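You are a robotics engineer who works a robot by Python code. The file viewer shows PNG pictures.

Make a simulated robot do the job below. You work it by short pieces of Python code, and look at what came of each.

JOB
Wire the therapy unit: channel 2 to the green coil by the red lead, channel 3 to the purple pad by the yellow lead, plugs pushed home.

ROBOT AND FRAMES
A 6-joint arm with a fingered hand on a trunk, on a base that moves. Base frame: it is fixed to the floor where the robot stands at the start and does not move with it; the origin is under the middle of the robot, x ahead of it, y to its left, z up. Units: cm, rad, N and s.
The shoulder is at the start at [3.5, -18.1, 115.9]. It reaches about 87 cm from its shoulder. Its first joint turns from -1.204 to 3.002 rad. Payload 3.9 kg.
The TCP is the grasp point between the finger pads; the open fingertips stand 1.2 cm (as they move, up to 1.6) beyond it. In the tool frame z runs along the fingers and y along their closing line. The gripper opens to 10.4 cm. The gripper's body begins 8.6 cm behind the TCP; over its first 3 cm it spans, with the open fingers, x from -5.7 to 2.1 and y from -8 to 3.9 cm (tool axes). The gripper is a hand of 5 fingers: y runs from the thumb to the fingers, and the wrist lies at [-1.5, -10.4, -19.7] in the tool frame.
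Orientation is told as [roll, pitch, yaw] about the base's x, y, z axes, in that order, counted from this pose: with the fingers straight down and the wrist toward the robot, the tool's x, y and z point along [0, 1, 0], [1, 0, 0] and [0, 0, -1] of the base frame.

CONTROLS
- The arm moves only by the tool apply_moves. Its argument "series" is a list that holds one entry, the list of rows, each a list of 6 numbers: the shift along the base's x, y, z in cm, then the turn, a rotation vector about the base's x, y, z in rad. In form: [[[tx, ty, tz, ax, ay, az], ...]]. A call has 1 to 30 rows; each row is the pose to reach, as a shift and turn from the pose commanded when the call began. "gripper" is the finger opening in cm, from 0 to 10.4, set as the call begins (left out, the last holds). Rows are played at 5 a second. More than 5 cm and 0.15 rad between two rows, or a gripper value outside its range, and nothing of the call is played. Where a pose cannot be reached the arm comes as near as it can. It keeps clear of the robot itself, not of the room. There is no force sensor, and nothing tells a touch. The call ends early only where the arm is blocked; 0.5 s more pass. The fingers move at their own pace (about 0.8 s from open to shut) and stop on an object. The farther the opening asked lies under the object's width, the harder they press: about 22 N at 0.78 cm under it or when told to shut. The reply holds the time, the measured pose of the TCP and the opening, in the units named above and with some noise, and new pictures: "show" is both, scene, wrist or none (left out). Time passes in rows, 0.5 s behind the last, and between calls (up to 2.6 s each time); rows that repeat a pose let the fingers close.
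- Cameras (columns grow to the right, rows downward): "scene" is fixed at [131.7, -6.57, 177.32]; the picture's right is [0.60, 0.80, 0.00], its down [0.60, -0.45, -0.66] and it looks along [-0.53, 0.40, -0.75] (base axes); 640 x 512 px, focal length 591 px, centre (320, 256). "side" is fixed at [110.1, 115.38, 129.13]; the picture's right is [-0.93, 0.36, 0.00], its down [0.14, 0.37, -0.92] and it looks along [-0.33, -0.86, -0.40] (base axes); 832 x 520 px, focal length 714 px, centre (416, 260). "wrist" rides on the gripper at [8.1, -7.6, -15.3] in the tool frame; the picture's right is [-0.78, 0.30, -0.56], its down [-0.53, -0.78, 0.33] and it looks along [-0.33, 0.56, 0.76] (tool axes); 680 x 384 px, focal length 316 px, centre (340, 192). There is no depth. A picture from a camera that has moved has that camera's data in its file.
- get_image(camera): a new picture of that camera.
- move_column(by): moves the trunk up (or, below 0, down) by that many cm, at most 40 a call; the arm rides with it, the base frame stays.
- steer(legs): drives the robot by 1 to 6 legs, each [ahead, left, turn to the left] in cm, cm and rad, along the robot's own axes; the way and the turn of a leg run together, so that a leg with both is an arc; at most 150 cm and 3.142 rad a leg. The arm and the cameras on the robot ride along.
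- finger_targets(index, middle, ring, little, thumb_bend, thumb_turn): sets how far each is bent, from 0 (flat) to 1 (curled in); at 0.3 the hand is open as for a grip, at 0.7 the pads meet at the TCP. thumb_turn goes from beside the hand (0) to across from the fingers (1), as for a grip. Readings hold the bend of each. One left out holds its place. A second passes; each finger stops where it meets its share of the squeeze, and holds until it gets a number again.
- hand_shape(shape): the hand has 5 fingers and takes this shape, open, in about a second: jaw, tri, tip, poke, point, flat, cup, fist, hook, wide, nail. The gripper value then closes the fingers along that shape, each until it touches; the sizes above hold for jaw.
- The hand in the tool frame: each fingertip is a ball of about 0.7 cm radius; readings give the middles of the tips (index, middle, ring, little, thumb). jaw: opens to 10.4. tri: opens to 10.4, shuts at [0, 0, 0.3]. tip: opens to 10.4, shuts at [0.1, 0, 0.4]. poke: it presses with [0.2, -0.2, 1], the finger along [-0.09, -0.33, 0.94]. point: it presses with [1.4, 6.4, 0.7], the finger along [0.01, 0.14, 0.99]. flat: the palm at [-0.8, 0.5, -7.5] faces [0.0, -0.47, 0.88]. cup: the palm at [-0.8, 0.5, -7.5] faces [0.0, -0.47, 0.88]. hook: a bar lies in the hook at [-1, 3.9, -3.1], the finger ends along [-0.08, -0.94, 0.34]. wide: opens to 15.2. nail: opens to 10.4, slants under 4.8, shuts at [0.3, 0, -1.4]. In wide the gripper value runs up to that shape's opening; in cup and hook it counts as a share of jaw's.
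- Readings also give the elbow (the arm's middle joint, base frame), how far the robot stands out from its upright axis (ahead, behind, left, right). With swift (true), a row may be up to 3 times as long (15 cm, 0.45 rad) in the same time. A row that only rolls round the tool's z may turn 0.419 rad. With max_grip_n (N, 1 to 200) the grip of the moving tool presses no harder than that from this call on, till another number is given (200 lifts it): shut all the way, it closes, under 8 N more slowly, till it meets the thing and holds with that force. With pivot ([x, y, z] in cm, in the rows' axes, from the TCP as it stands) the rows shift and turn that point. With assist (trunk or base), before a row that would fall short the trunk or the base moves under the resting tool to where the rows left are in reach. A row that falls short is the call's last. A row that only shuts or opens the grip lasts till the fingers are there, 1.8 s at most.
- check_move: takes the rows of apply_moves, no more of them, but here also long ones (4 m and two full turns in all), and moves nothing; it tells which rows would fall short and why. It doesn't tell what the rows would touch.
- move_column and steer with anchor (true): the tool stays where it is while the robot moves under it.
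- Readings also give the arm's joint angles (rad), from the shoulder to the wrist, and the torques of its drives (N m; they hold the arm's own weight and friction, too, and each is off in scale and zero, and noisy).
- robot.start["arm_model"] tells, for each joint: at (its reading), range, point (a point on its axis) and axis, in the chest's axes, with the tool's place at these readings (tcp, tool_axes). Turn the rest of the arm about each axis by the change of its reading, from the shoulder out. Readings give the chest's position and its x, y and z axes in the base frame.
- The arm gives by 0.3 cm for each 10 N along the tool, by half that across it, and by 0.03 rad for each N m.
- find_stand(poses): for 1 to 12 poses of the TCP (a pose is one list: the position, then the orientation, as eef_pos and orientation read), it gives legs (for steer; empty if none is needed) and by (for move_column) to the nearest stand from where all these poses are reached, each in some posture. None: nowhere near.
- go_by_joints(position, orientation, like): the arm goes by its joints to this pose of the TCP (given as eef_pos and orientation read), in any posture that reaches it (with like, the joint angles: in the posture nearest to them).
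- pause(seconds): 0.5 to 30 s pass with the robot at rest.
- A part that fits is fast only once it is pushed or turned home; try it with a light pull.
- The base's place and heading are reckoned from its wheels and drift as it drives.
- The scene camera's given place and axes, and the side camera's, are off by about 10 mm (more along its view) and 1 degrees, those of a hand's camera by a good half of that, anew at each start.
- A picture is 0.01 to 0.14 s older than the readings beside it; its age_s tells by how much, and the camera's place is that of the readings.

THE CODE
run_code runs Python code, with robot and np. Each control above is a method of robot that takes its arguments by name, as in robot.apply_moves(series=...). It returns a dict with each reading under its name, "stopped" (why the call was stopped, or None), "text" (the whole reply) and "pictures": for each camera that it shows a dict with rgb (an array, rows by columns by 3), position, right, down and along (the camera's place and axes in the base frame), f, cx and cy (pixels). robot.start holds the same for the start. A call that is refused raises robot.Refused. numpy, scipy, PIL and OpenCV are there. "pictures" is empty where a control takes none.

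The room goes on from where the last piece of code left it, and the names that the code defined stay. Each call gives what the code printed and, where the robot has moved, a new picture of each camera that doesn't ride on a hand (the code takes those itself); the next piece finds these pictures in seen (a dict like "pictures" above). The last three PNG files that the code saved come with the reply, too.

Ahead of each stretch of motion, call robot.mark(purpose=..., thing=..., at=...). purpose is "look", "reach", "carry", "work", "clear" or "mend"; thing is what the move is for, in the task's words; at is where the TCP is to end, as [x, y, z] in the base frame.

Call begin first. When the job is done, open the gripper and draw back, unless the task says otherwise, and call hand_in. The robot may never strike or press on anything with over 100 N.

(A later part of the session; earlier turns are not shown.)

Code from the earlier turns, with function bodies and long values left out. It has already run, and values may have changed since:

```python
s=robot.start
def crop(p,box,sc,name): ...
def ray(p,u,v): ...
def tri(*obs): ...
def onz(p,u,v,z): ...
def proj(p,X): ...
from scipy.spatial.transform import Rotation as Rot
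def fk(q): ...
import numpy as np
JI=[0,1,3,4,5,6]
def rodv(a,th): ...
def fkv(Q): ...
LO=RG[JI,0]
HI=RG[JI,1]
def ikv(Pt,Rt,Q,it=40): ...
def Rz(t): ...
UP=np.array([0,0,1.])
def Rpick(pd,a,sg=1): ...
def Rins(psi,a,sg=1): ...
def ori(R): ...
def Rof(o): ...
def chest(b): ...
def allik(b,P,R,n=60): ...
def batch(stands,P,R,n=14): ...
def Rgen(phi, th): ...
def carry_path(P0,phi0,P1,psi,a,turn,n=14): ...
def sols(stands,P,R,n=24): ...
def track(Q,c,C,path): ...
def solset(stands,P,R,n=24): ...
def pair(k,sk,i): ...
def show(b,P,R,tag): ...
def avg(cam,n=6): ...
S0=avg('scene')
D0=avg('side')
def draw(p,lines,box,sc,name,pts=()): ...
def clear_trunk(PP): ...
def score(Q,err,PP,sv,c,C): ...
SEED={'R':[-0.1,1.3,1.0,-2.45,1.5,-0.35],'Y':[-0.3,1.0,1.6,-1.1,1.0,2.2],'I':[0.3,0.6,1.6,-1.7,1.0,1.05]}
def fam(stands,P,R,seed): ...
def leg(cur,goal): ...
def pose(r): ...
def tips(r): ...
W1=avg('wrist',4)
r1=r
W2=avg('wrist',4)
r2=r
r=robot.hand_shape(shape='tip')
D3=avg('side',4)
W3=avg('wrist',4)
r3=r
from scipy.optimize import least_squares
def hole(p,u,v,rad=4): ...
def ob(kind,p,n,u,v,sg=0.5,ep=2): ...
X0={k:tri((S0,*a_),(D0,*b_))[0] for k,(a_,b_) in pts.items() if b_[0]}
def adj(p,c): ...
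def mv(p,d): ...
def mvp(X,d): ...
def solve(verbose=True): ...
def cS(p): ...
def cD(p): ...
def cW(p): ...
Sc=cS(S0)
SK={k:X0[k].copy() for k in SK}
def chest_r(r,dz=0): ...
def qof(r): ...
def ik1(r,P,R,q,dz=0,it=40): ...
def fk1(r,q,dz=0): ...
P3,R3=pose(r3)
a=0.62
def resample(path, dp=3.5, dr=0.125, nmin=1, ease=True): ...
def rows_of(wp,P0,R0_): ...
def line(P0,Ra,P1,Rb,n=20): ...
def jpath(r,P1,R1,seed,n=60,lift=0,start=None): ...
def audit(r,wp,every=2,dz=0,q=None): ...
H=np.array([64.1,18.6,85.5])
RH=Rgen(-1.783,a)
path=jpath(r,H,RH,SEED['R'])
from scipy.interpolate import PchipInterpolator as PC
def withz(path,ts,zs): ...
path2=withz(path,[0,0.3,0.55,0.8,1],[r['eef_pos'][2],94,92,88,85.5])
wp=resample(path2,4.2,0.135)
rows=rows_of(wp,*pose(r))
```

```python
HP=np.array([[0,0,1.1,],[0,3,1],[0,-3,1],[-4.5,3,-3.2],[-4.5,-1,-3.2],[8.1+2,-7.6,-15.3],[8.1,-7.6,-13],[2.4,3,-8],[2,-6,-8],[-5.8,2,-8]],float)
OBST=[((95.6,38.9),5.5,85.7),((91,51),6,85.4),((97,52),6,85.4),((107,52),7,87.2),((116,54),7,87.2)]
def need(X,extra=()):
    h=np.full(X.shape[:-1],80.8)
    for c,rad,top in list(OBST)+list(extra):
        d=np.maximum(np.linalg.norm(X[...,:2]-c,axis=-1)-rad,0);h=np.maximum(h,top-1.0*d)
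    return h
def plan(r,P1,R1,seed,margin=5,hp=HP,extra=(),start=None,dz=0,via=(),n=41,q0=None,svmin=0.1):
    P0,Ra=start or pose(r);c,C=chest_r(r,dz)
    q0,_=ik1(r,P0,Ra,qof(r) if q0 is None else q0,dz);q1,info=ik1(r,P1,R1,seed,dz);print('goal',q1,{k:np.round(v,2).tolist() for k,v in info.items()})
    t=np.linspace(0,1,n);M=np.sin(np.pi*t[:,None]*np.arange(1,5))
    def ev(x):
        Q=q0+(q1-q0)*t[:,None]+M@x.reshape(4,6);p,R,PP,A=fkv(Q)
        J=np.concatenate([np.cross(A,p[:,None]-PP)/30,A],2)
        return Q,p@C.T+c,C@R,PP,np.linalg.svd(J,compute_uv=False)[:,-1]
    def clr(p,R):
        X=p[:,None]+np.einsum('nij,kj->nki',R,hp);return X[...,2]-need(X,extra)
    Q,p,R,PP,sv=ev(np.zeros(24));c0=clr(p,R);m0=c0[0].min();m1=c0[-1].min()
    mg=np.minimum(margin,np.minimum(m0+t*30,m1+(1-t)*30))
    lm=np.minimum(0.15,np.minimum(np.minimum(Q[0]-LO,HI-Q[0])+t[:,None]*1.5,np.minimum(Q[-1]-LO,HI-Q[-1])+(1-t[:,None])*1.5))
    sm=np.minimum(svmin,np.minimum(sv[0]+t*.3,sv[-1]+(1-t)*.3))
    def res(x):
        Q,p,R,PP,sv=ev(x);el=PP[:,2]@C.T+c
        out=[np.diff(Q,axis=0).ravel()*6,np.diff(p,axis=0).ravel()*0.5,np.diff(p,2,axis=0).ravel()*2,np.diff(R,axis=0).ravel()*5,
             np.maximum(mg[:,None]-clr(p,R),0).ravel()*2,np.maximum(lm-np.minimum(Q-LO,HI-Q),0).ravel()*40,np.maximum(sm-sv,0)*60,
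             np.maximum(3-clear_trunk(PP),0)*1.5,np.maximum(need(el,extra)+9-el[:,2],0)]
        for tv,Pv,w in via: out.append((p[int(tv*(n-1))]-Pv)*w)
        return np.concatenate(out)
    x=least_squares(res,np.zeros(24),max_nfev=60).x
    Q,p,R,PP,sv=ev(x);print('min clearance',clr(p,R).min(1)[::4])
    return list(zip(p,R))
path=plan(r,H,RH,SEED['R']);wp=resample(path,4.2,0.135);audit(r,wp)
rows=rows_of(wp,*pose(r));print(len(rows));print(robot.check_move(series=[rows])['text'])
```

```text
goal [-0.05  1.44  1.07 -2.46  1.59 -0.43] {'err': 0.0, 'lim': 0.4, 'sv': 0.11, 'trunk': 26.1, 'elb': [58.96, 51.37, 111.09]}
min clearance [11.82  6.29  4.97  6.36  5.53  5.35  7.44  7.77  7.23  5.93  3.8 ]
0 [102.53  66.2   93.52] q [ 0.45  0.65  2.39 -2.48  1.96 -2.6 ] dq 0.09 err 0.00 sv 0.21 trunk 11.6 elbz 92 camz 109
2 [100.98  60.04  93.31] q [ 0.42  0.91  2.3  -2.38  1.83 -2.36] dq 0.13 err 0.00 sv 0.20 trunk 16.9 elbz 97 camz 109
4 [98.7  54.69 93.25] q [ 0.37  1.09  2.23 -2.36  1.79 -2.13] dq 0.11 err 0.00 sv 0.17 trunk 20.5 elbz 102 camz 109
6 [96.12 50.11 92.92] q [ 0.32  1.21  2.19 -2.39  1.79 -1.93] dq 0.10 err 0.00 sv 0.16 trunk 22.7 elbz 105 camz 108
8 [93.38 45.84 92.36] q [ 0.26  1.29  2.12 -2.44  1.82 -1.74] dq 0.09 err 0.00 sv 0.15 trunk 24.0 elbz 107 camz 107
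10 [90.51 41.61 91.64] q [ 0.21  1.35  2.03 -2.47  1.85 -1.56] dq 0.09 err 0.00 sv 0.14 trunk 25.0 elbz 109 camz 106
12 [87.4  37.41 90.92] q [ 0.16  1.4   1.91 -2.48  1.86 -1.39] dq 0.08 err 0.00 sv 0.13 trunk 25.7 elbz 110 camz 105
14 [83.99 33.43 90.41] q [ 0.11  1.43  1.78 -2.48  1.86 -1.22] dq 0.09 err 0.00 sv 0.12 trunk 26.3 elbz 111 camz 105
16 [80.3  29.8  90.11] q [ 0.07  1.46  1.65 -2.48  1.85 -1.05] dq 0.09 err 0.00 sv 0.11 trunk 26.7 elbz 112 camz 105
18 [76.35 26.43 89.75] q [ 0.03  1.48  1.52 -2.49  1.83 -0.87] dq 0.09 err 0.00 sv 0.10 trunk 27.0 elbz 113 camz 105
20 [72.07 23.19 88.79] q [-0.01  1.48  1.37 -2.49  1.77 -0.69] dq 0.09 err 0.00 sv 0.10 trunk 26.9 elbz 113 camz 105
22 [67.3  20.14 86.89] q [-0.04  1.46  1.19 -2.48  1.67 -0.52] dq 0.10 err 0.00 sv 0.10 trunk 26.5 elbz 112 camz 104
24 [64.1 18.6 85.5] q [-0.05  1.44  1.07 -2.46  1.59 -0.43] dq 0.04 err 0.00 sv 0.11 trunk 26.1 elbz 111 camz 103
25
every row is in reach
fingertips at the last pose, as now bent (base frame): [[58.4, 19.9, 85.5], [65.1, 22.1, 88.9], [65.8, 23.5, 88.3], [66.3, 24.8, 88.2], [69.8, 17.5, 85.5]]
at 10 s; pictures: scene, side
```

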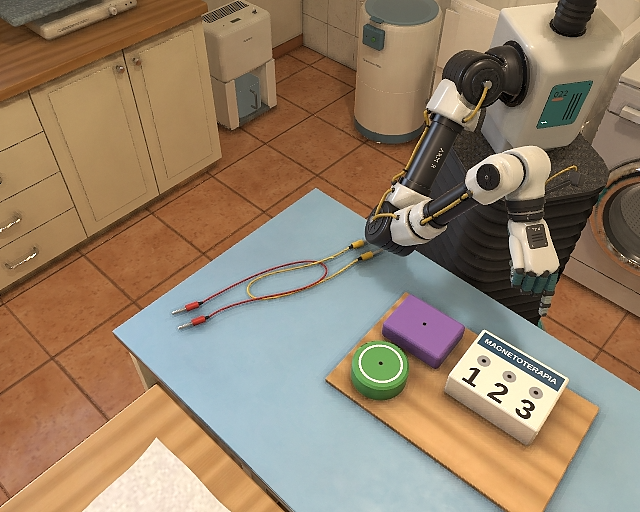

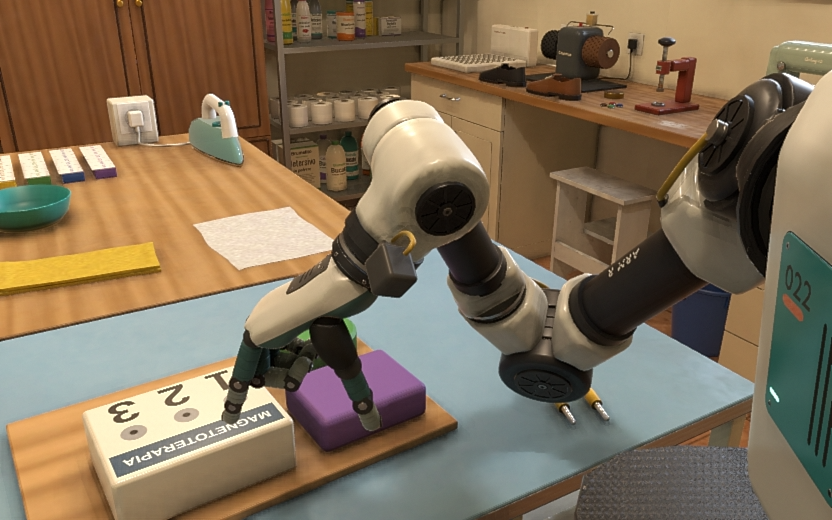

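```python
WB=np.array([W3['right'],W3['down'],W3['along']]).T;WBt=R3.T@WB;WPt=R3.T@(W3['position']-P3);print(WPt,WBt.T)
def wcam(P,R):
    B=R@WBt;return dict(position=P+R@WPt,right=B[:,0],down=B[:,1],along=B[:,2],f=316.2,cx=340.,cy=192.)
for i in range(0,16): print(i,[proj(wcam(*wp[i]),X0[k]).round().tolist() for k in ('green','purple','c1','c2','c3')])
```

```text
[  8.27  -7.76 -15.31] [[-0.78  0.29 -0.56]
 [-0.53 -0.78  0.33]
 [-0.34  0.56  0.76]]
0 [[503.0, 325.0], [431.0, 359.0], [409.0, 221.0], [393.0, 176.0], [378.0, 133.0]]
1 [[488.0, 297.0], [415.0, 341.0], [383.0, 202.0], [364.0, 155.0], [345.0, 110.0]]
2 [[467.0, 267.0], [393.0, 322.0], [347.0, 183.0], [322.0, 134.0], [298.0, 87.0]]
3 [[444.0, 242.0], [369.0, 308.0], [308.0, 170.0], [275.0, 120.0], [242.0, 70.0]]
4 [[419.0, 221.0], [345.0, 300.0], [263.0, 163.0], [221.0, 111.0], [176.0, 58.0]]
5 [[392.0, 205.0], [320.0, 298.0], [213.0, 163.0], [157.0, 110.0], [94.0, 52.0]]
6 [[365.0, 193.0], [294.0, 304.0], [155.0, 173.0], [77.0, 119.0], [-13.0, 56.0]]
7 [[335.0, 187.0], [268.0, 318.0], [83.0, 198.0], [-28.0, 145.0], [-168.0, 77.0]]
8 [[305.0, 188.0], [242.0, 344.0], [-7.0, 247.0], [-176.0, 201.0], [-420.0, 135.0]]
9 [[272.0, 196.0], [218.0, 384.0], [-129.0, 337.0], [-411.0, 321.0], [-921.0, 293.0]]
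10 [[239.0, 215.0], [196.0, 441.0], [-306.0, 505.0], [-857.0, 604.0], [-2508.0, 901.0]]
11 [[204.0, 247.0], [179.0, 520.0], [-592.0, 844.0], [-2089.0, 1519.0], [26284.0, -11290.0]]
12 [[169.0, 297.0], [173.0, 625.0], [-1157.0, 1650.0], [-32901.0, 26626.0], [2826.0, -1485.0]]
13 [[136.0, 369.0], [181.0, 758.0], [-3028.0, 4730.0], [3248.0, -3065.0], [1635.0, -1062.0]]
14 [[108.0, 470.0], [213.0, 923.0], [11076.0, -20218.0], [1647.0, -1870.0], [1172.0, -948.0]]
15 [[91.0, 607.0], [277.0, 1121.0], [1978.0, -4498.0], [1082.0, -1528.0], [895.0, -911.0]]
at 10 s; pictures: none, as the robot has not moved
```

```python
CMD=[P3.copy(),R3.copy()]
def go(wp,**kw):
    global r
    for i in range(0,len(wp),30):
        part=wp[i:i+30]
        r=robot.apply_moves(series=[rows_of(part,*CMD)],**(kw if i==0 else {}))
        CMD[0],CMD[1]=part[-1][0].copy(),part[-1][1].copy()
        P,R=pose(r)
        print('t',r['t'],'stopped',r['stopped'],'pos',P,'off',P-CMD[0],'rot off',Rot.from_matrix(R@CMD[1].T).as_rotvec().round(3).tolist(),'grip',r['grip_width'],'q',qof(r),'trunk',r['trunk travel left (down, up)'])
        if r['stopped']: print(r['text']);break
    return r
robot.mark(purpose='reach',thing='plug of the red lead',at=[64.1,18.4,81.2])
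WP=wp
go(WP[:6])
W4=avg('wrist',6);S4=avg('scene',4);D4=avg('side',4);r4=r
print(r['fingertips'])
draw(cW(W4),[],(0,0,680,384),2,'a.png',[X0[k] for k in X0]+list(tips(r)[[0,4]]))
draw(cD(D4),[],(220,200,480,420),4,'b.png',list(tips(r)[[0,4]]))
```

```text
t 12.2 stopped None pos [97.25 52.46 93.12] off [-0.19  0.13 -0.  ] rot off [0.001, 0.002, -0.004] grip 9.9 q [ 0.36  1.15  2.22 -2.38  1.81 -2.03] trunk [-26.7, 19.0]
[[0.01, 5.83, 0.26], [-0.91, -0.29, -4.8], [-2.47, -0.76, -5.57], [-3.54, -0.8, -6.25], [0.0, -6.04, 0.26]]
at 12 s; pictures: scene, side, a.png, b.png
```

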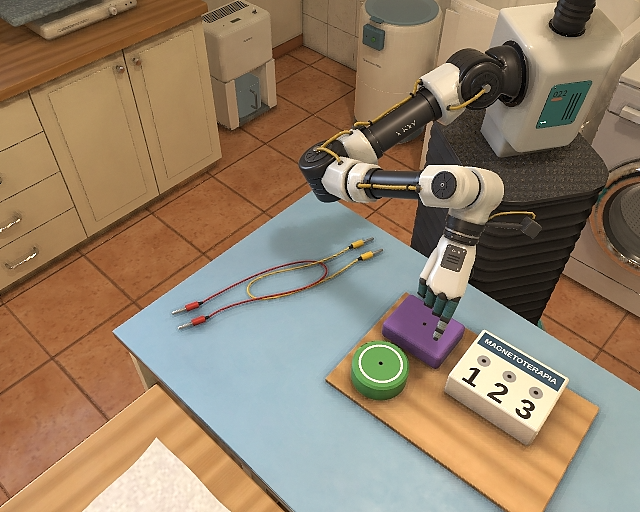

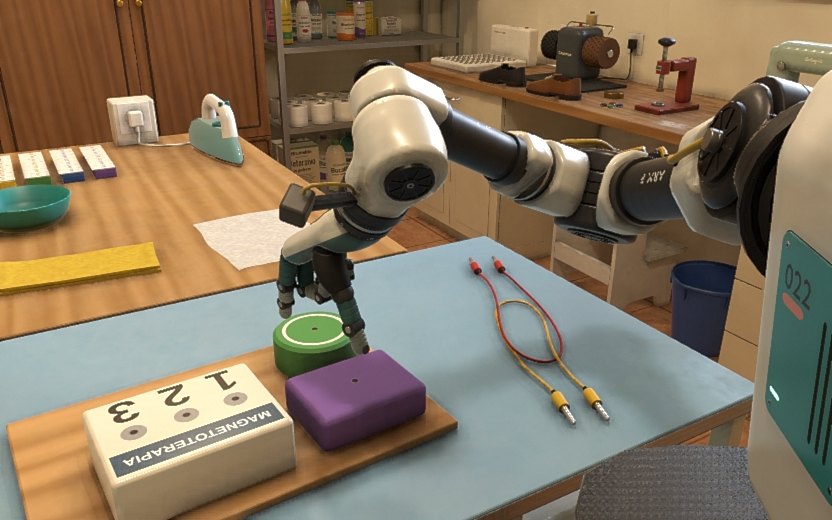

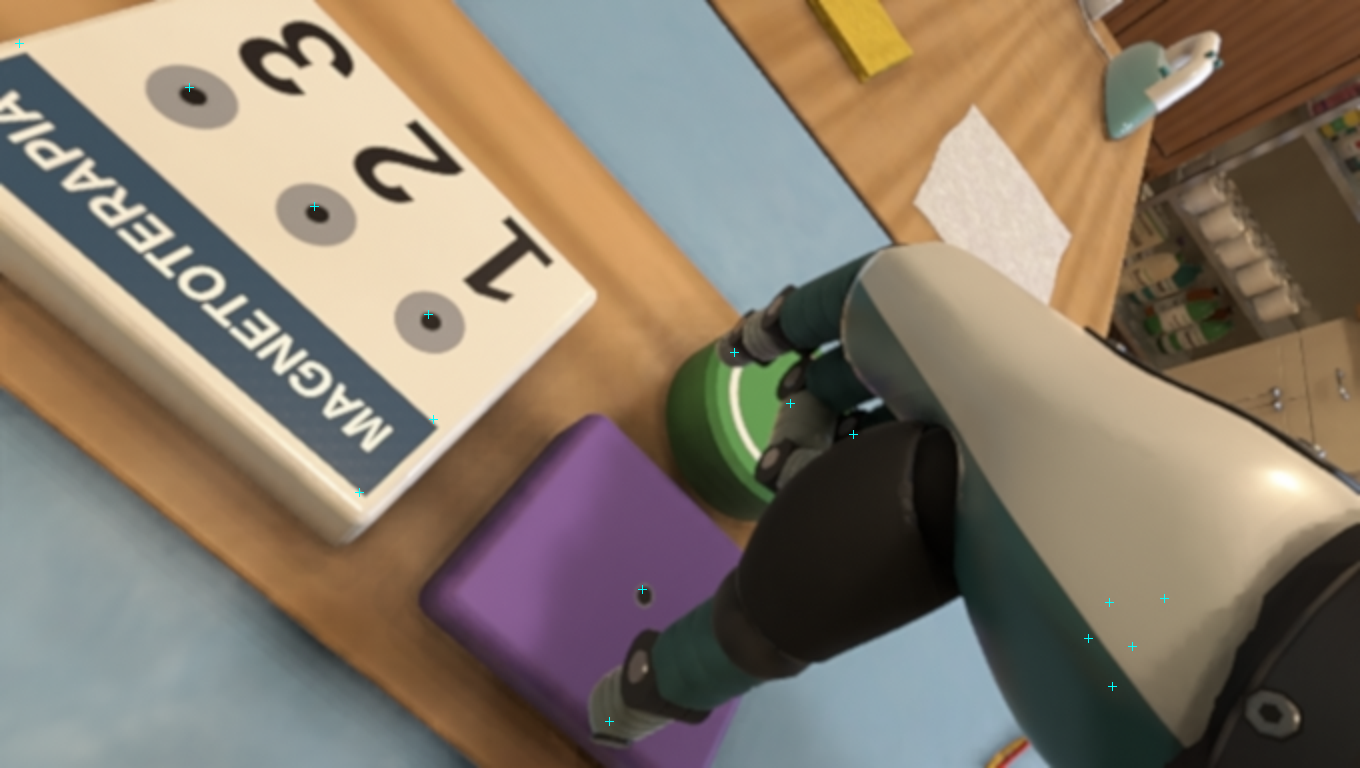

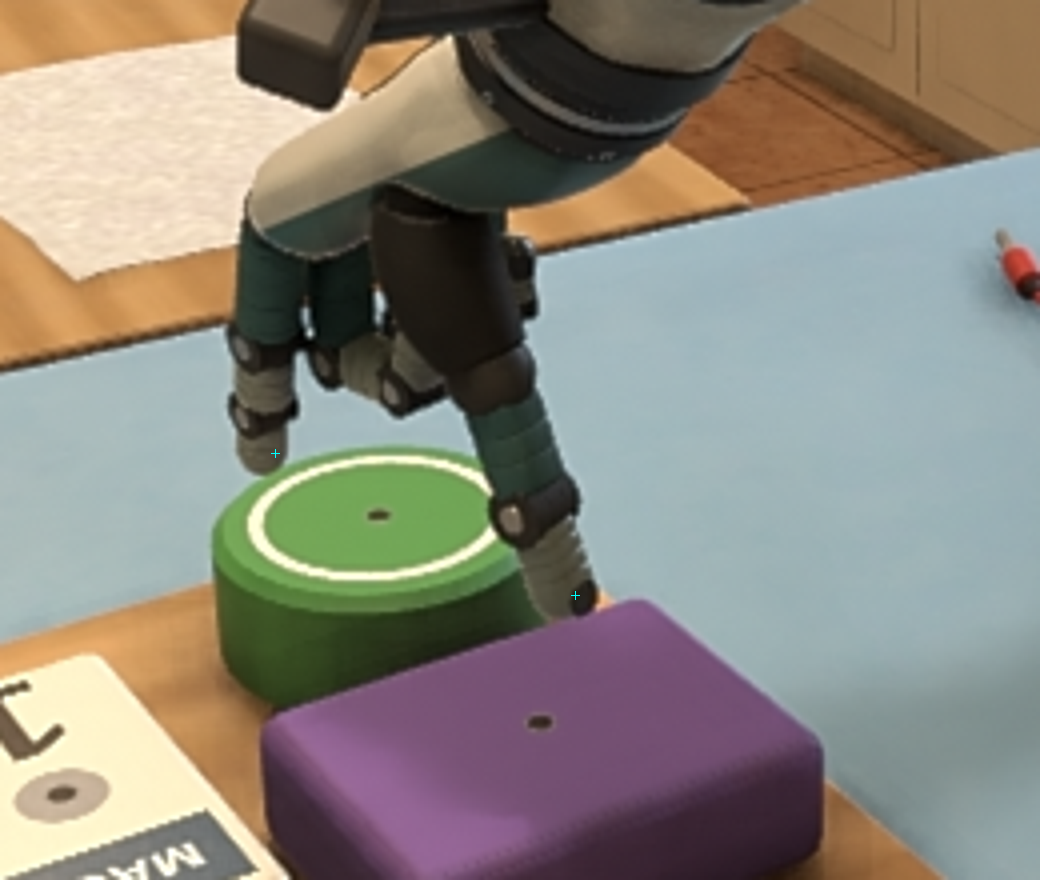

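```python
g=robot.get_image(camera='wrist');print([k for k in g])
print(np.array([robot.get_image(camera='wrist')['pictures']['wrist']['position'] for _ in range(4)]))
P4,R4=pose(r4);print(R4.T@(W4['position']-P4))
for k,(u,v) in dict(c3=(193,96),c2=(317,213),c1=(431,321),purple=(644,595)).items(): ob('W',W4,k,*hole(W4,u/2,v/2,9 if k!='purple' else 6),0.4)
for k,(u,v) in dict(LD=(28,53),LB=(438,427),LA=(363,497)).items(): ob('W',W4,k,u/2,v/2,0.8)
T4=tips(r4)
ob('D',D4,T4[0],220+261/4,200+449/4,0.8);ob('D',D4,T4[4],220+564/4,200+590/4,1.0)
robot.mark(purpose='reach',thing='plug of the red lead',at=[64.1,18.4,81.2])
go(WP[6:],gripper=3.0)
W5=avg('wrist',6);S5=avg('scene',4);D5=avg('side',4);r5=r
print(r['fingertips'])
solve()
draw(cW(W5),[],(140,60,540,384),3,'a.png',[X0[k] for k in X0]+list(tips(r)[[0,4]]))
draw(cS(S5),[],(140,220,280,350),7,'b.png',list(tips(r)[[0,4]]))
draw(cD(D5),[],(400,150,560,300),6,'c.png',list(tips(r)[[0,4]]))
```

```text
['stopped', 'text', 'taken', 'pictures']
[[101.15  62.64 108.65]
 [101.15  62.64 108.65]
 [101.15  62.64 108.65]
 [101.15  62.64 108.65]]
[  8.15  -7.69 -15.31]
t 17.1 stopped None pos [64.17 18.81 85.54] off [0.07 0.21 0.04] rot off [0.006, 0.006, 0.001] grip 2.96 q [-0.12  1.49  1.09 -2.39  1.58 -0.4 ] trunk [-26.7, 19.0]
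[[-0.03, 2.06, 0.42], [-0.96, -0.41, -4.68], [-2.47, -0.76, -5.57], [-3.54, -0.8, -6.25], [-0.03, -2.23, 0.27]]
S [0.1732, -0.0568, -0.6021, 0.0086, 0.0123, 0.0035]
D [0.0581, 0.2096, 0.2449, 0.0015, -0.0038, -0.0056]
W [-0.1421, 0.1231, 0.2085, -0.005, -0.0036, 0.0063]
d0 [1.2041, 1.6747, -0.0056]
d1 [1.1467, 0.344, -0.009]
LA [102.62  58.29  87.07] [0.06 0.09 0.09]
LB [103.36  55.19  87.06] [0.06 0.1  0.09]
LC [117.83  61.71  87.08] [0.09 0.12 0.09]
LD [118.52  58.66  87.06] [0.09 0.12 0.09]
boardA [89.43 30.88 80.95] [0.2  0.2  0.14]
boardB [83.59 57.16 80.96] [0.16 0.2  0.14]
boardC [124.07  66.3   80.97] [0.13 0.15 0.14]
boardD [130.11  40.    80.96] [0.18 0.27 0.14]
c1 [106.64  53.27  87.08] [0.06 0.1  0.09]
c2 [111.52  54.39  87.08] [0.07 0.11 0.09]
c3 [116.38  55.51  87.09] [0.08 0.12 0.09]
green [95.1  39.09 85.58] [0.1  0.12 0.1 ]
purple [93.6  51.69 85.3 ] [0.06 0.08 0.08]
r1back [59.63 21.57 80.77] [0.29 0.29 0.14]
r1tip [58.33 15.82 80.61] [0.33 0.31 0.27]
r2back [63.62 20.73 80.77] [0.28 0.28 0.14]
r2tip [62.25 15.01 80.56] [0.32 0.31 0.27]
tabA [54.06  4.66 79.59] [0.36 0.34 0.19]
tabB [45.18 63.23 79.59] [0.27 0.24 0.18]
y1back [66.41 56.3  80.77] [0.2  0.19 0.14]
y1tip [67.31 62.18 80.63] [0.2  0.19 0.17]
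y2back [70.31 55.65 80.77] [0.19 0.19 0.14]
y2tip [71.28 61.49 80.63] [0.19 0.18 0.17]
res W [97.42 70.16 93.56] 2 [ 3.83 -1.9 ]
res W boardA 1 [ 2.68 -0.7 ]
at 17 s; pictures: scene, side, a.png, b.png, c.png
```

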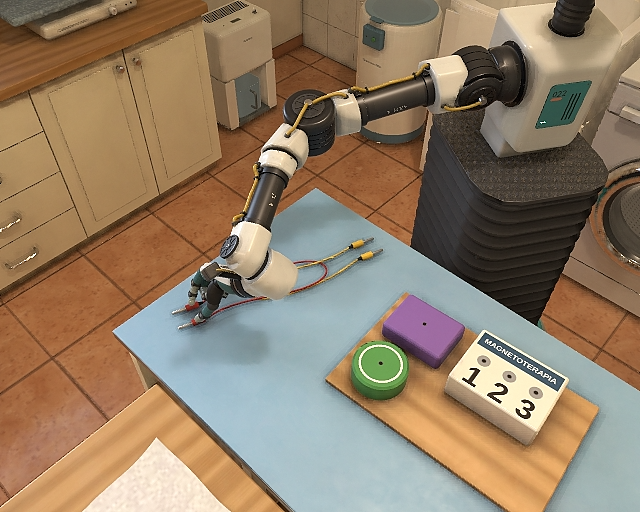

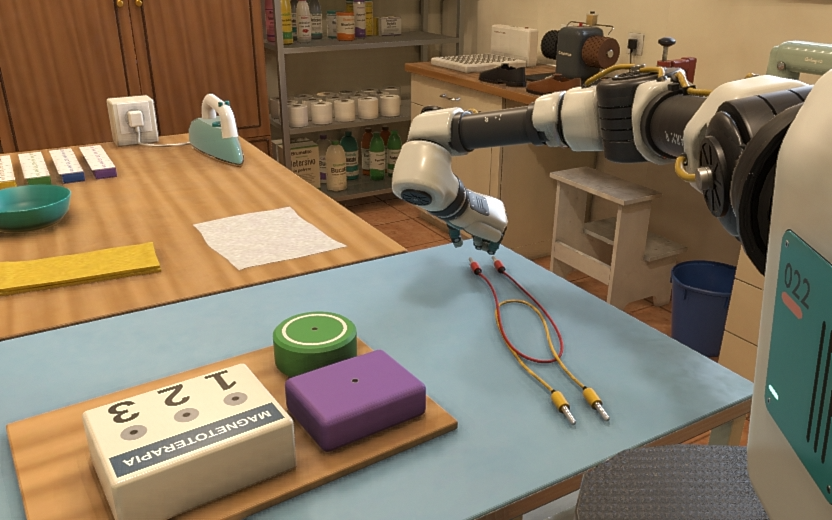

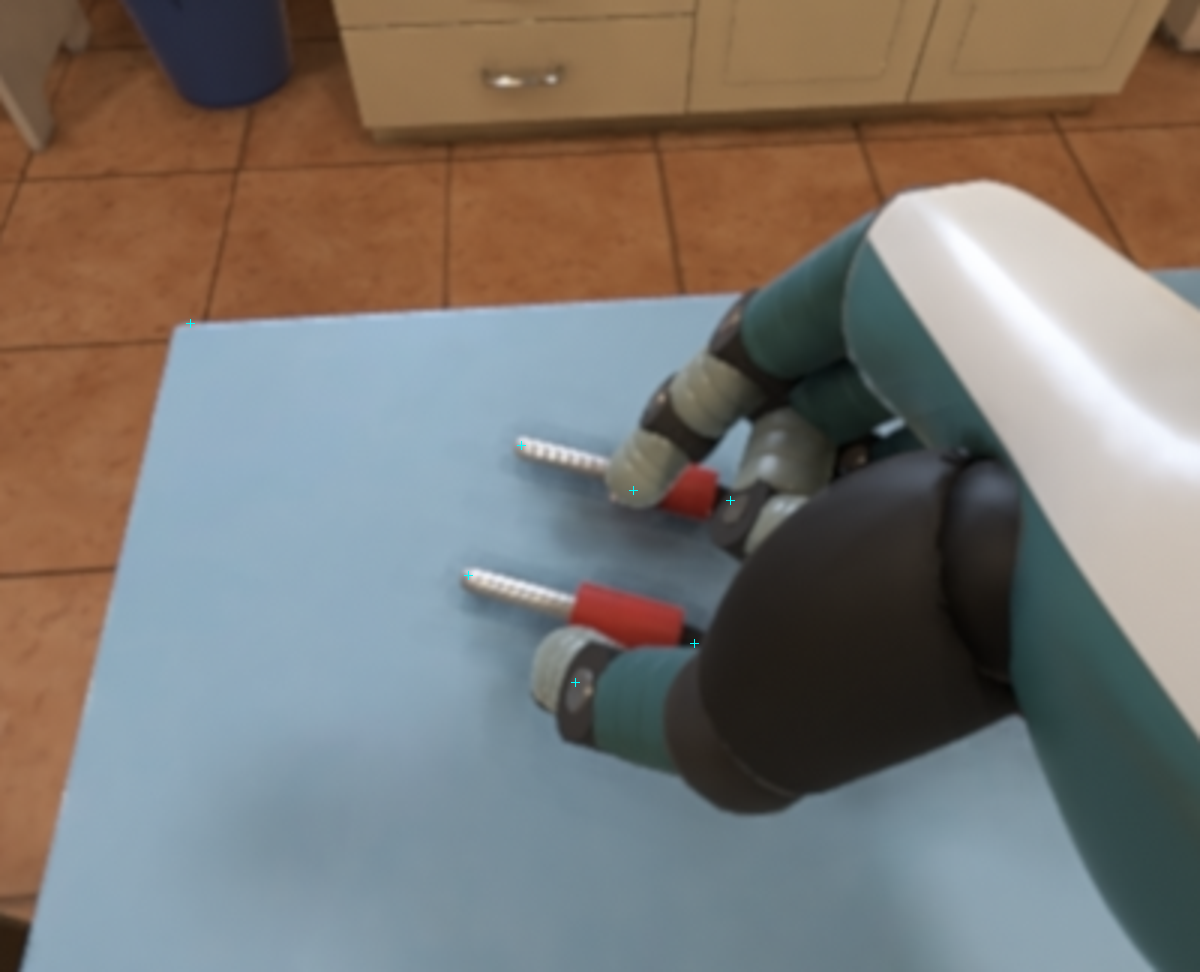

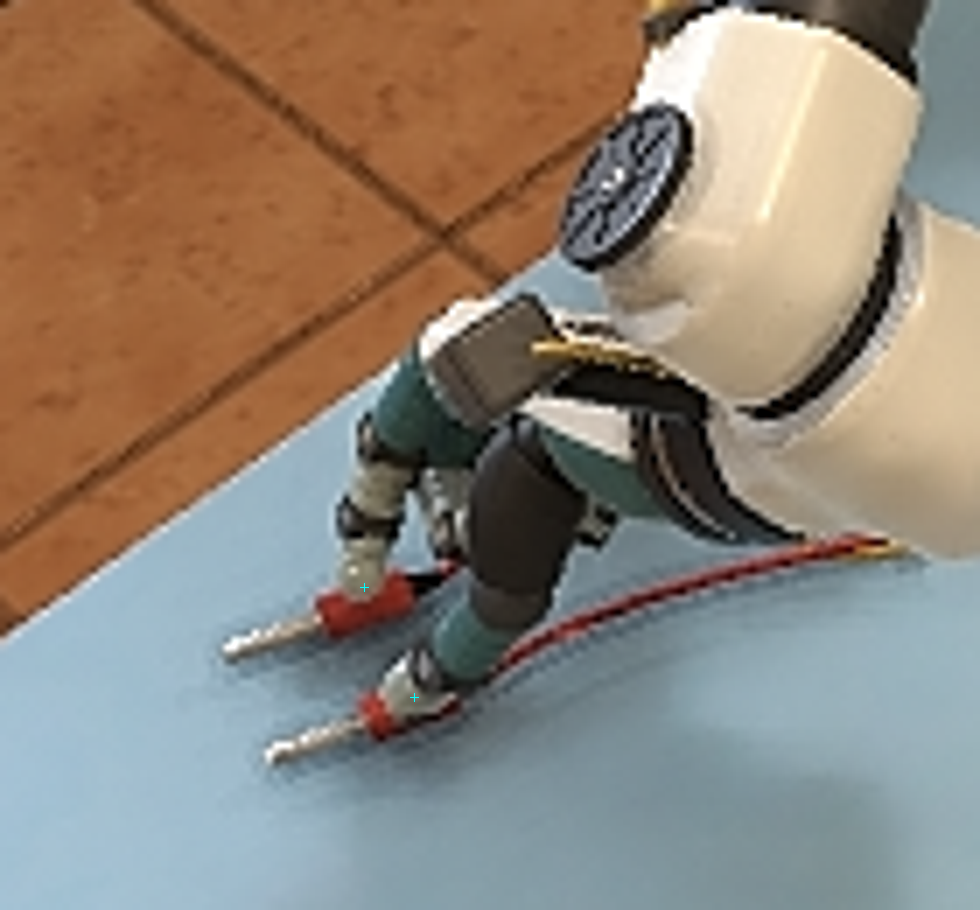

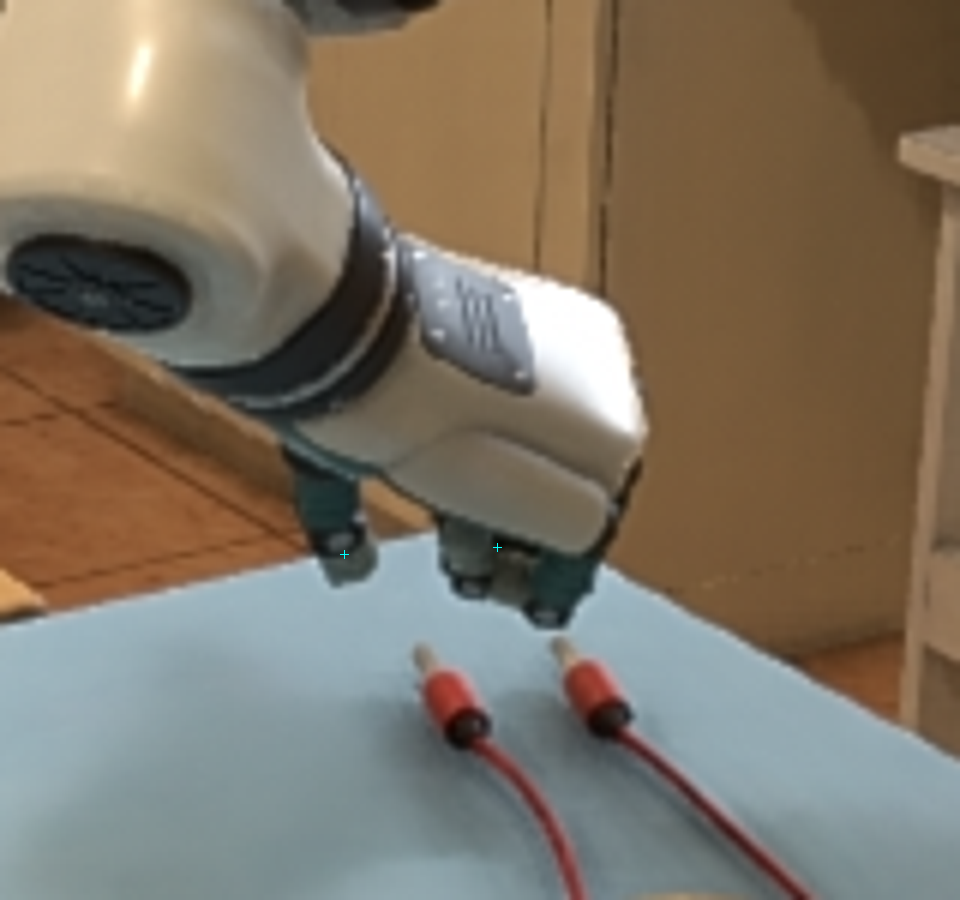

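```python
ob('W',W5,'tabA',140+176/3,60+326/3,1.0);ob('W',W5,'r1tip',140+517/3,60+446/3,1.0);ob('W',W5,'r2tip',140+463/3,60+576/3,1.0)
T5=tips(r5)
ob('S',S5,T5[0],140+360/7,220+578/7,0.7);ob('S',S5,T5[4],140+408/7,220+695/7,0.9);ob('D',D5,T5[4],400+352/6,150+560/6,0.8)
ob('W',W5,T5[0],140+636/3,60+481/3,1.5)
solve()
def cyl(A,B,rad,n=24):
    A=np.array(A,float);B=np.array(B,float);d=(B-A)/np.linalg.norm(B-A);u=np.cross(d,[0.3,0.5,0.8]);u/=np.linalg.norm(u);v=np.cross(d,u)
    c=[rad*(u*np.cos(t)+v*np.sin(t)) for t in np.linspace(0,2*np.pi,n)]
    return [[A+x for x in c],[B+x for x in c]]
def plugl(tip,d,Lp=2.8,Lb=2.6,rb=0.75,rp=0.29):
    d=np.array(d)/np.linalg.norm(d);return cyl(tip,tip-d*Lp,rp)+cyl(tip-d*Lp,tip-d*(Lp+Lb),rb)
L=plugl(X0['r2tip'],X0['r2tip']-X0['r2back'])+plugl(X0['r1tip'],X0['r1tip']-X0['r1back'])
draw(cW(W5),L,(280,190,400,300),9,'a.png')
draw(cD(D0),plugl(X0['y2tip'],X0['y2tip']-X0['y2back'])+plugl(X0['y1tip'],X0['y1tip']-X0['y1back']),(540,375,620,435),12,'b.png')
```

```text
S [0.2482, -0.0112, -0.4417, 0.0091, 0.0125, 0.0033]
D [0.0376, 0.3594, 0.2791, 0.003, -0.0037, -0.0055]
W [-0.1648, 0.1591, 0.1954, -0.0038, -0.0034, 0.0048]
d0 [1.1673, 1.5441, -0.0024]
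d1 [1.2101, 0.202, -0.0078]
LA [102.61  58.32  87.09] [0.05 0.08 0.08]
LB [103.35  55.23  87.08] [0.05 0.09 0.08]
LC [117.78  61.78  87.1 ] [0.08 0.11 0.08]
LD [118.48  58.72  87.08] [0.08 0.11 0.08]
boardA [89.53 30.89 81.01] [0.16 0.16 0.13]
boardB [83.62 57.12 81.01] [0.14 0.19 0.13]
boardC [124.    66.36  81.02] [0.12 0.13 0.12]
boardD [130.1   40.12  81.02] [0.16 0.25 0.13]
c1 [106.63  53.31  87.1 ] [0.05 0.08 0.08]
c2 [111.5   54.44  87.1 ] [0.06 0.09 0.08]
c3 [116.35  55.57  87.1 ] [0.07 0.1  0.08]
green [95.15 39.1  85.62] [0.05 0.09 0.08]
purple [93.62 51.71 85.33] [0.04 0.06 0.07]
r1back [59.8  21.49 80.82] [0.21 0.22 0.12]
r1tip [58.46 15.73 80.72] [0.17 0.1  0.25]
r2back [63.78 20.66 80.82] [0.2  0.22 0.12]
r2tip [62.37 14.9  80.65] [0.14 0.1  0.25]
tabA [54.32  4.37 79.68] [0.17 0.16 0.17]
tabB [45.25 63.08 79.68] [0.2  0.19 0.17]
y1back [66.46 56.21 80.82] [0.16 0.17 0.12]
y1tip [67.34 62.08 80.67] [0.16 0.17 0.16]
y2back [70.35 55.57 80.82] [0.15 0.17 0.12]
y2tip [71.31 61.4  80.67] [0.15 0.17 0.16]
res W [97.42 70.16 93.56] 2 [ 3.99 -2.33]
res W boardA 1 [ 2.64 -0.7 ]
res W [62.11 19.03 85.19] 2 [-0.6   2.93]
at 17 s; pictures: a.png, b.png
```

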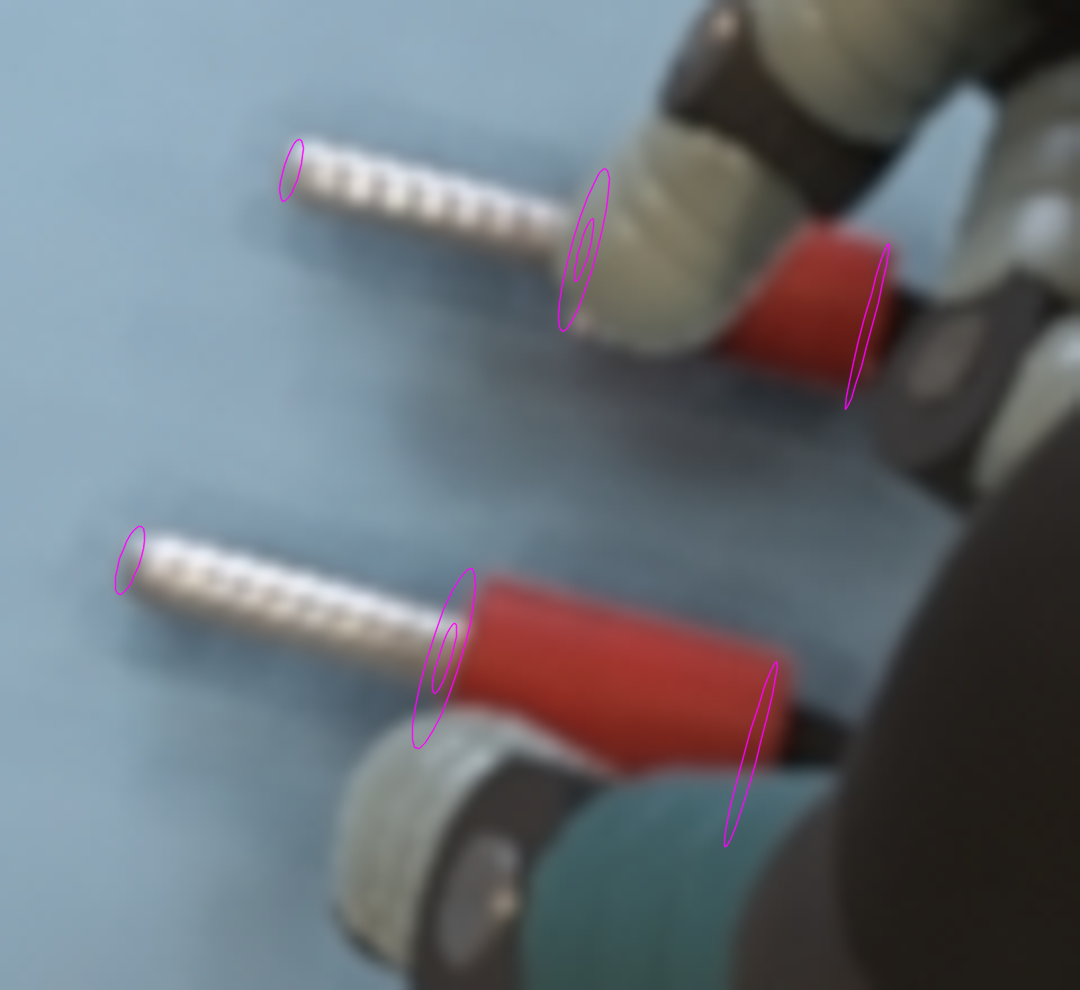

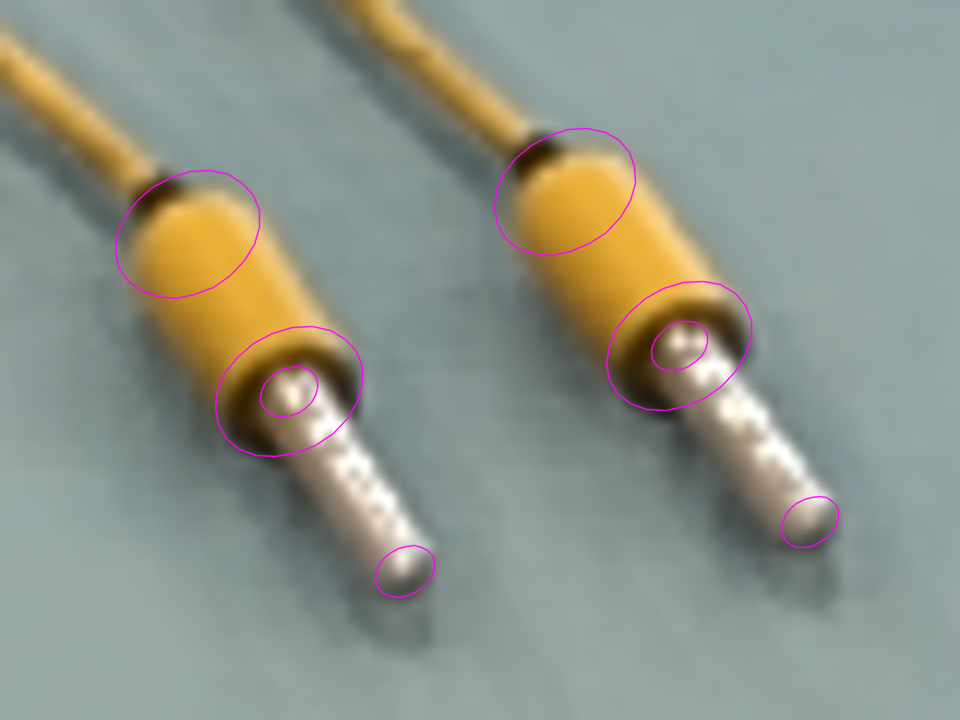

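```python
Wc=cW(W5)
A=onz(Wc,280+135/9,190+562/9,80.7);B=onz(Wc,280+465/9,190+662/9,80.7);print(A,B,np.arctan2(*(A-B)[1::-1]))
E1=onz(Wc,280+490/9,190+578/9,81.0);E2=onz(Wc,280+793/9,190+655/9,81.0);print(E1,E2,np.arctan2(*(E1-E2)[1::-1]))
phi=-1.80;pd=np.array([np.cos(phi),np.sin(phi),0])
G=B-pd*1.45;print('grip point',G)
RG_=Rgen(phi,a);PG=G-RG_@np.array([0.0,-0.05,0.35]);PG[2]=81.03;print(PG)
tw=lambda W:(lambda B:(W['position']-B@WBt.T@WPm,B@WBt.T))(np.array([W['right'],W['down'],W['along']]).T)
WPm=np.mean([pose(rr)[1].T@(W['position']-pose(rr)[0]) for rr,W in ((s,s['pictures']['wrist']),(r1,W1),(r2,W2),(r3,W3),(r4,W4),(r5,W5))],0)
WBt=Rot.from_matrix([pose(rr)[1].T@np.array([W['right'],W['down'],W['along']]).T for rr,W in ((s,s['pictures']['wrist']),(r1,W1),(r2,W2),(r3,W3),(r4,W4),(r5,W5))]).mean().as_matrix();WPt=WPm
print(WPm,tw(W5)[0],r5['eef_pos'])
CMD[0],CMD[1]=tw(W5)
robot.mark(purpose='reach',thing='plug of the red lead',at=PG.tolist())
wp=[(PG+[0,0,3.0],RG_),(PG+[0,0,1.6],RG_),(PG+[0,0,0.7],RG_),(PG+[0,0,0.2],RG_),(PG,RG_)]
go(wp,gripper=2.5)
W6=avg('wrist',4);S6=avg('scene',4);D6=avg('side',4);r6=r
print(r['fingertips'],r['joint torques'],r5['joint torques'],tw(W6)[0]);print(tips(r))
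draw(cW(W6),[],(260,170,420,320),7,'a.png',list(tips(r)[[0,4]]))
draw(cS(S6),[],(160,270,240,350),12,'b.png',list(tips(r)[[0,4]]))
draw(cD(D6),[],(440,220,530,300),10,'c.png',list(tips(r)[[0,4]]))
```

```text
[62.4  14.96 80.7 ] [63.04 17.79 80.7 ] -1.7920568840779518
[62.42 17.94 81.  ] [62.87 20.44 81.  ] -1.749625919966431
grip point [63.37 19.2  80.7 ]
[63.37 19.41 81.03]
[  8.22  -7.7  -15.32] [64.09 18.82 85.71] [64.17, 18.81, 85.54]
t 18.4 stopped None pos [63.42 19.57 81.21] off [0.05 0.16 0.18] rot off [-0.004, 0.001, -0.0] grip 2.43 q [-0.05  1.36  1.07 -2.53  1.57 -0.38] trunk [-26.7, 19.0]
[[-0.06, 1.89, 0.33], [-0.96, -0.41, -4.68], [-2.47, -0.76, -5.57], [-3.54, -0.8, -6.25], [0.09, -1.97, 0.3]] [4.77, 17.21, -0.7, 0.35, -0.01, 0.14, -0.13] [5.63, 18.85, -0.92, -0.28, -0.18, 0.22, -0.05] [63.34 19.57 81.13]
[[61.55 19.86 80.91]
 [64.62 22.9  84.45]
 [65.36 24.52 84.29]
 [65.68 25.74 84.21]
 [65.28 18.88 81.02]]
at 18 s; pictures: scene, side, a.png, b.png, c.png
```

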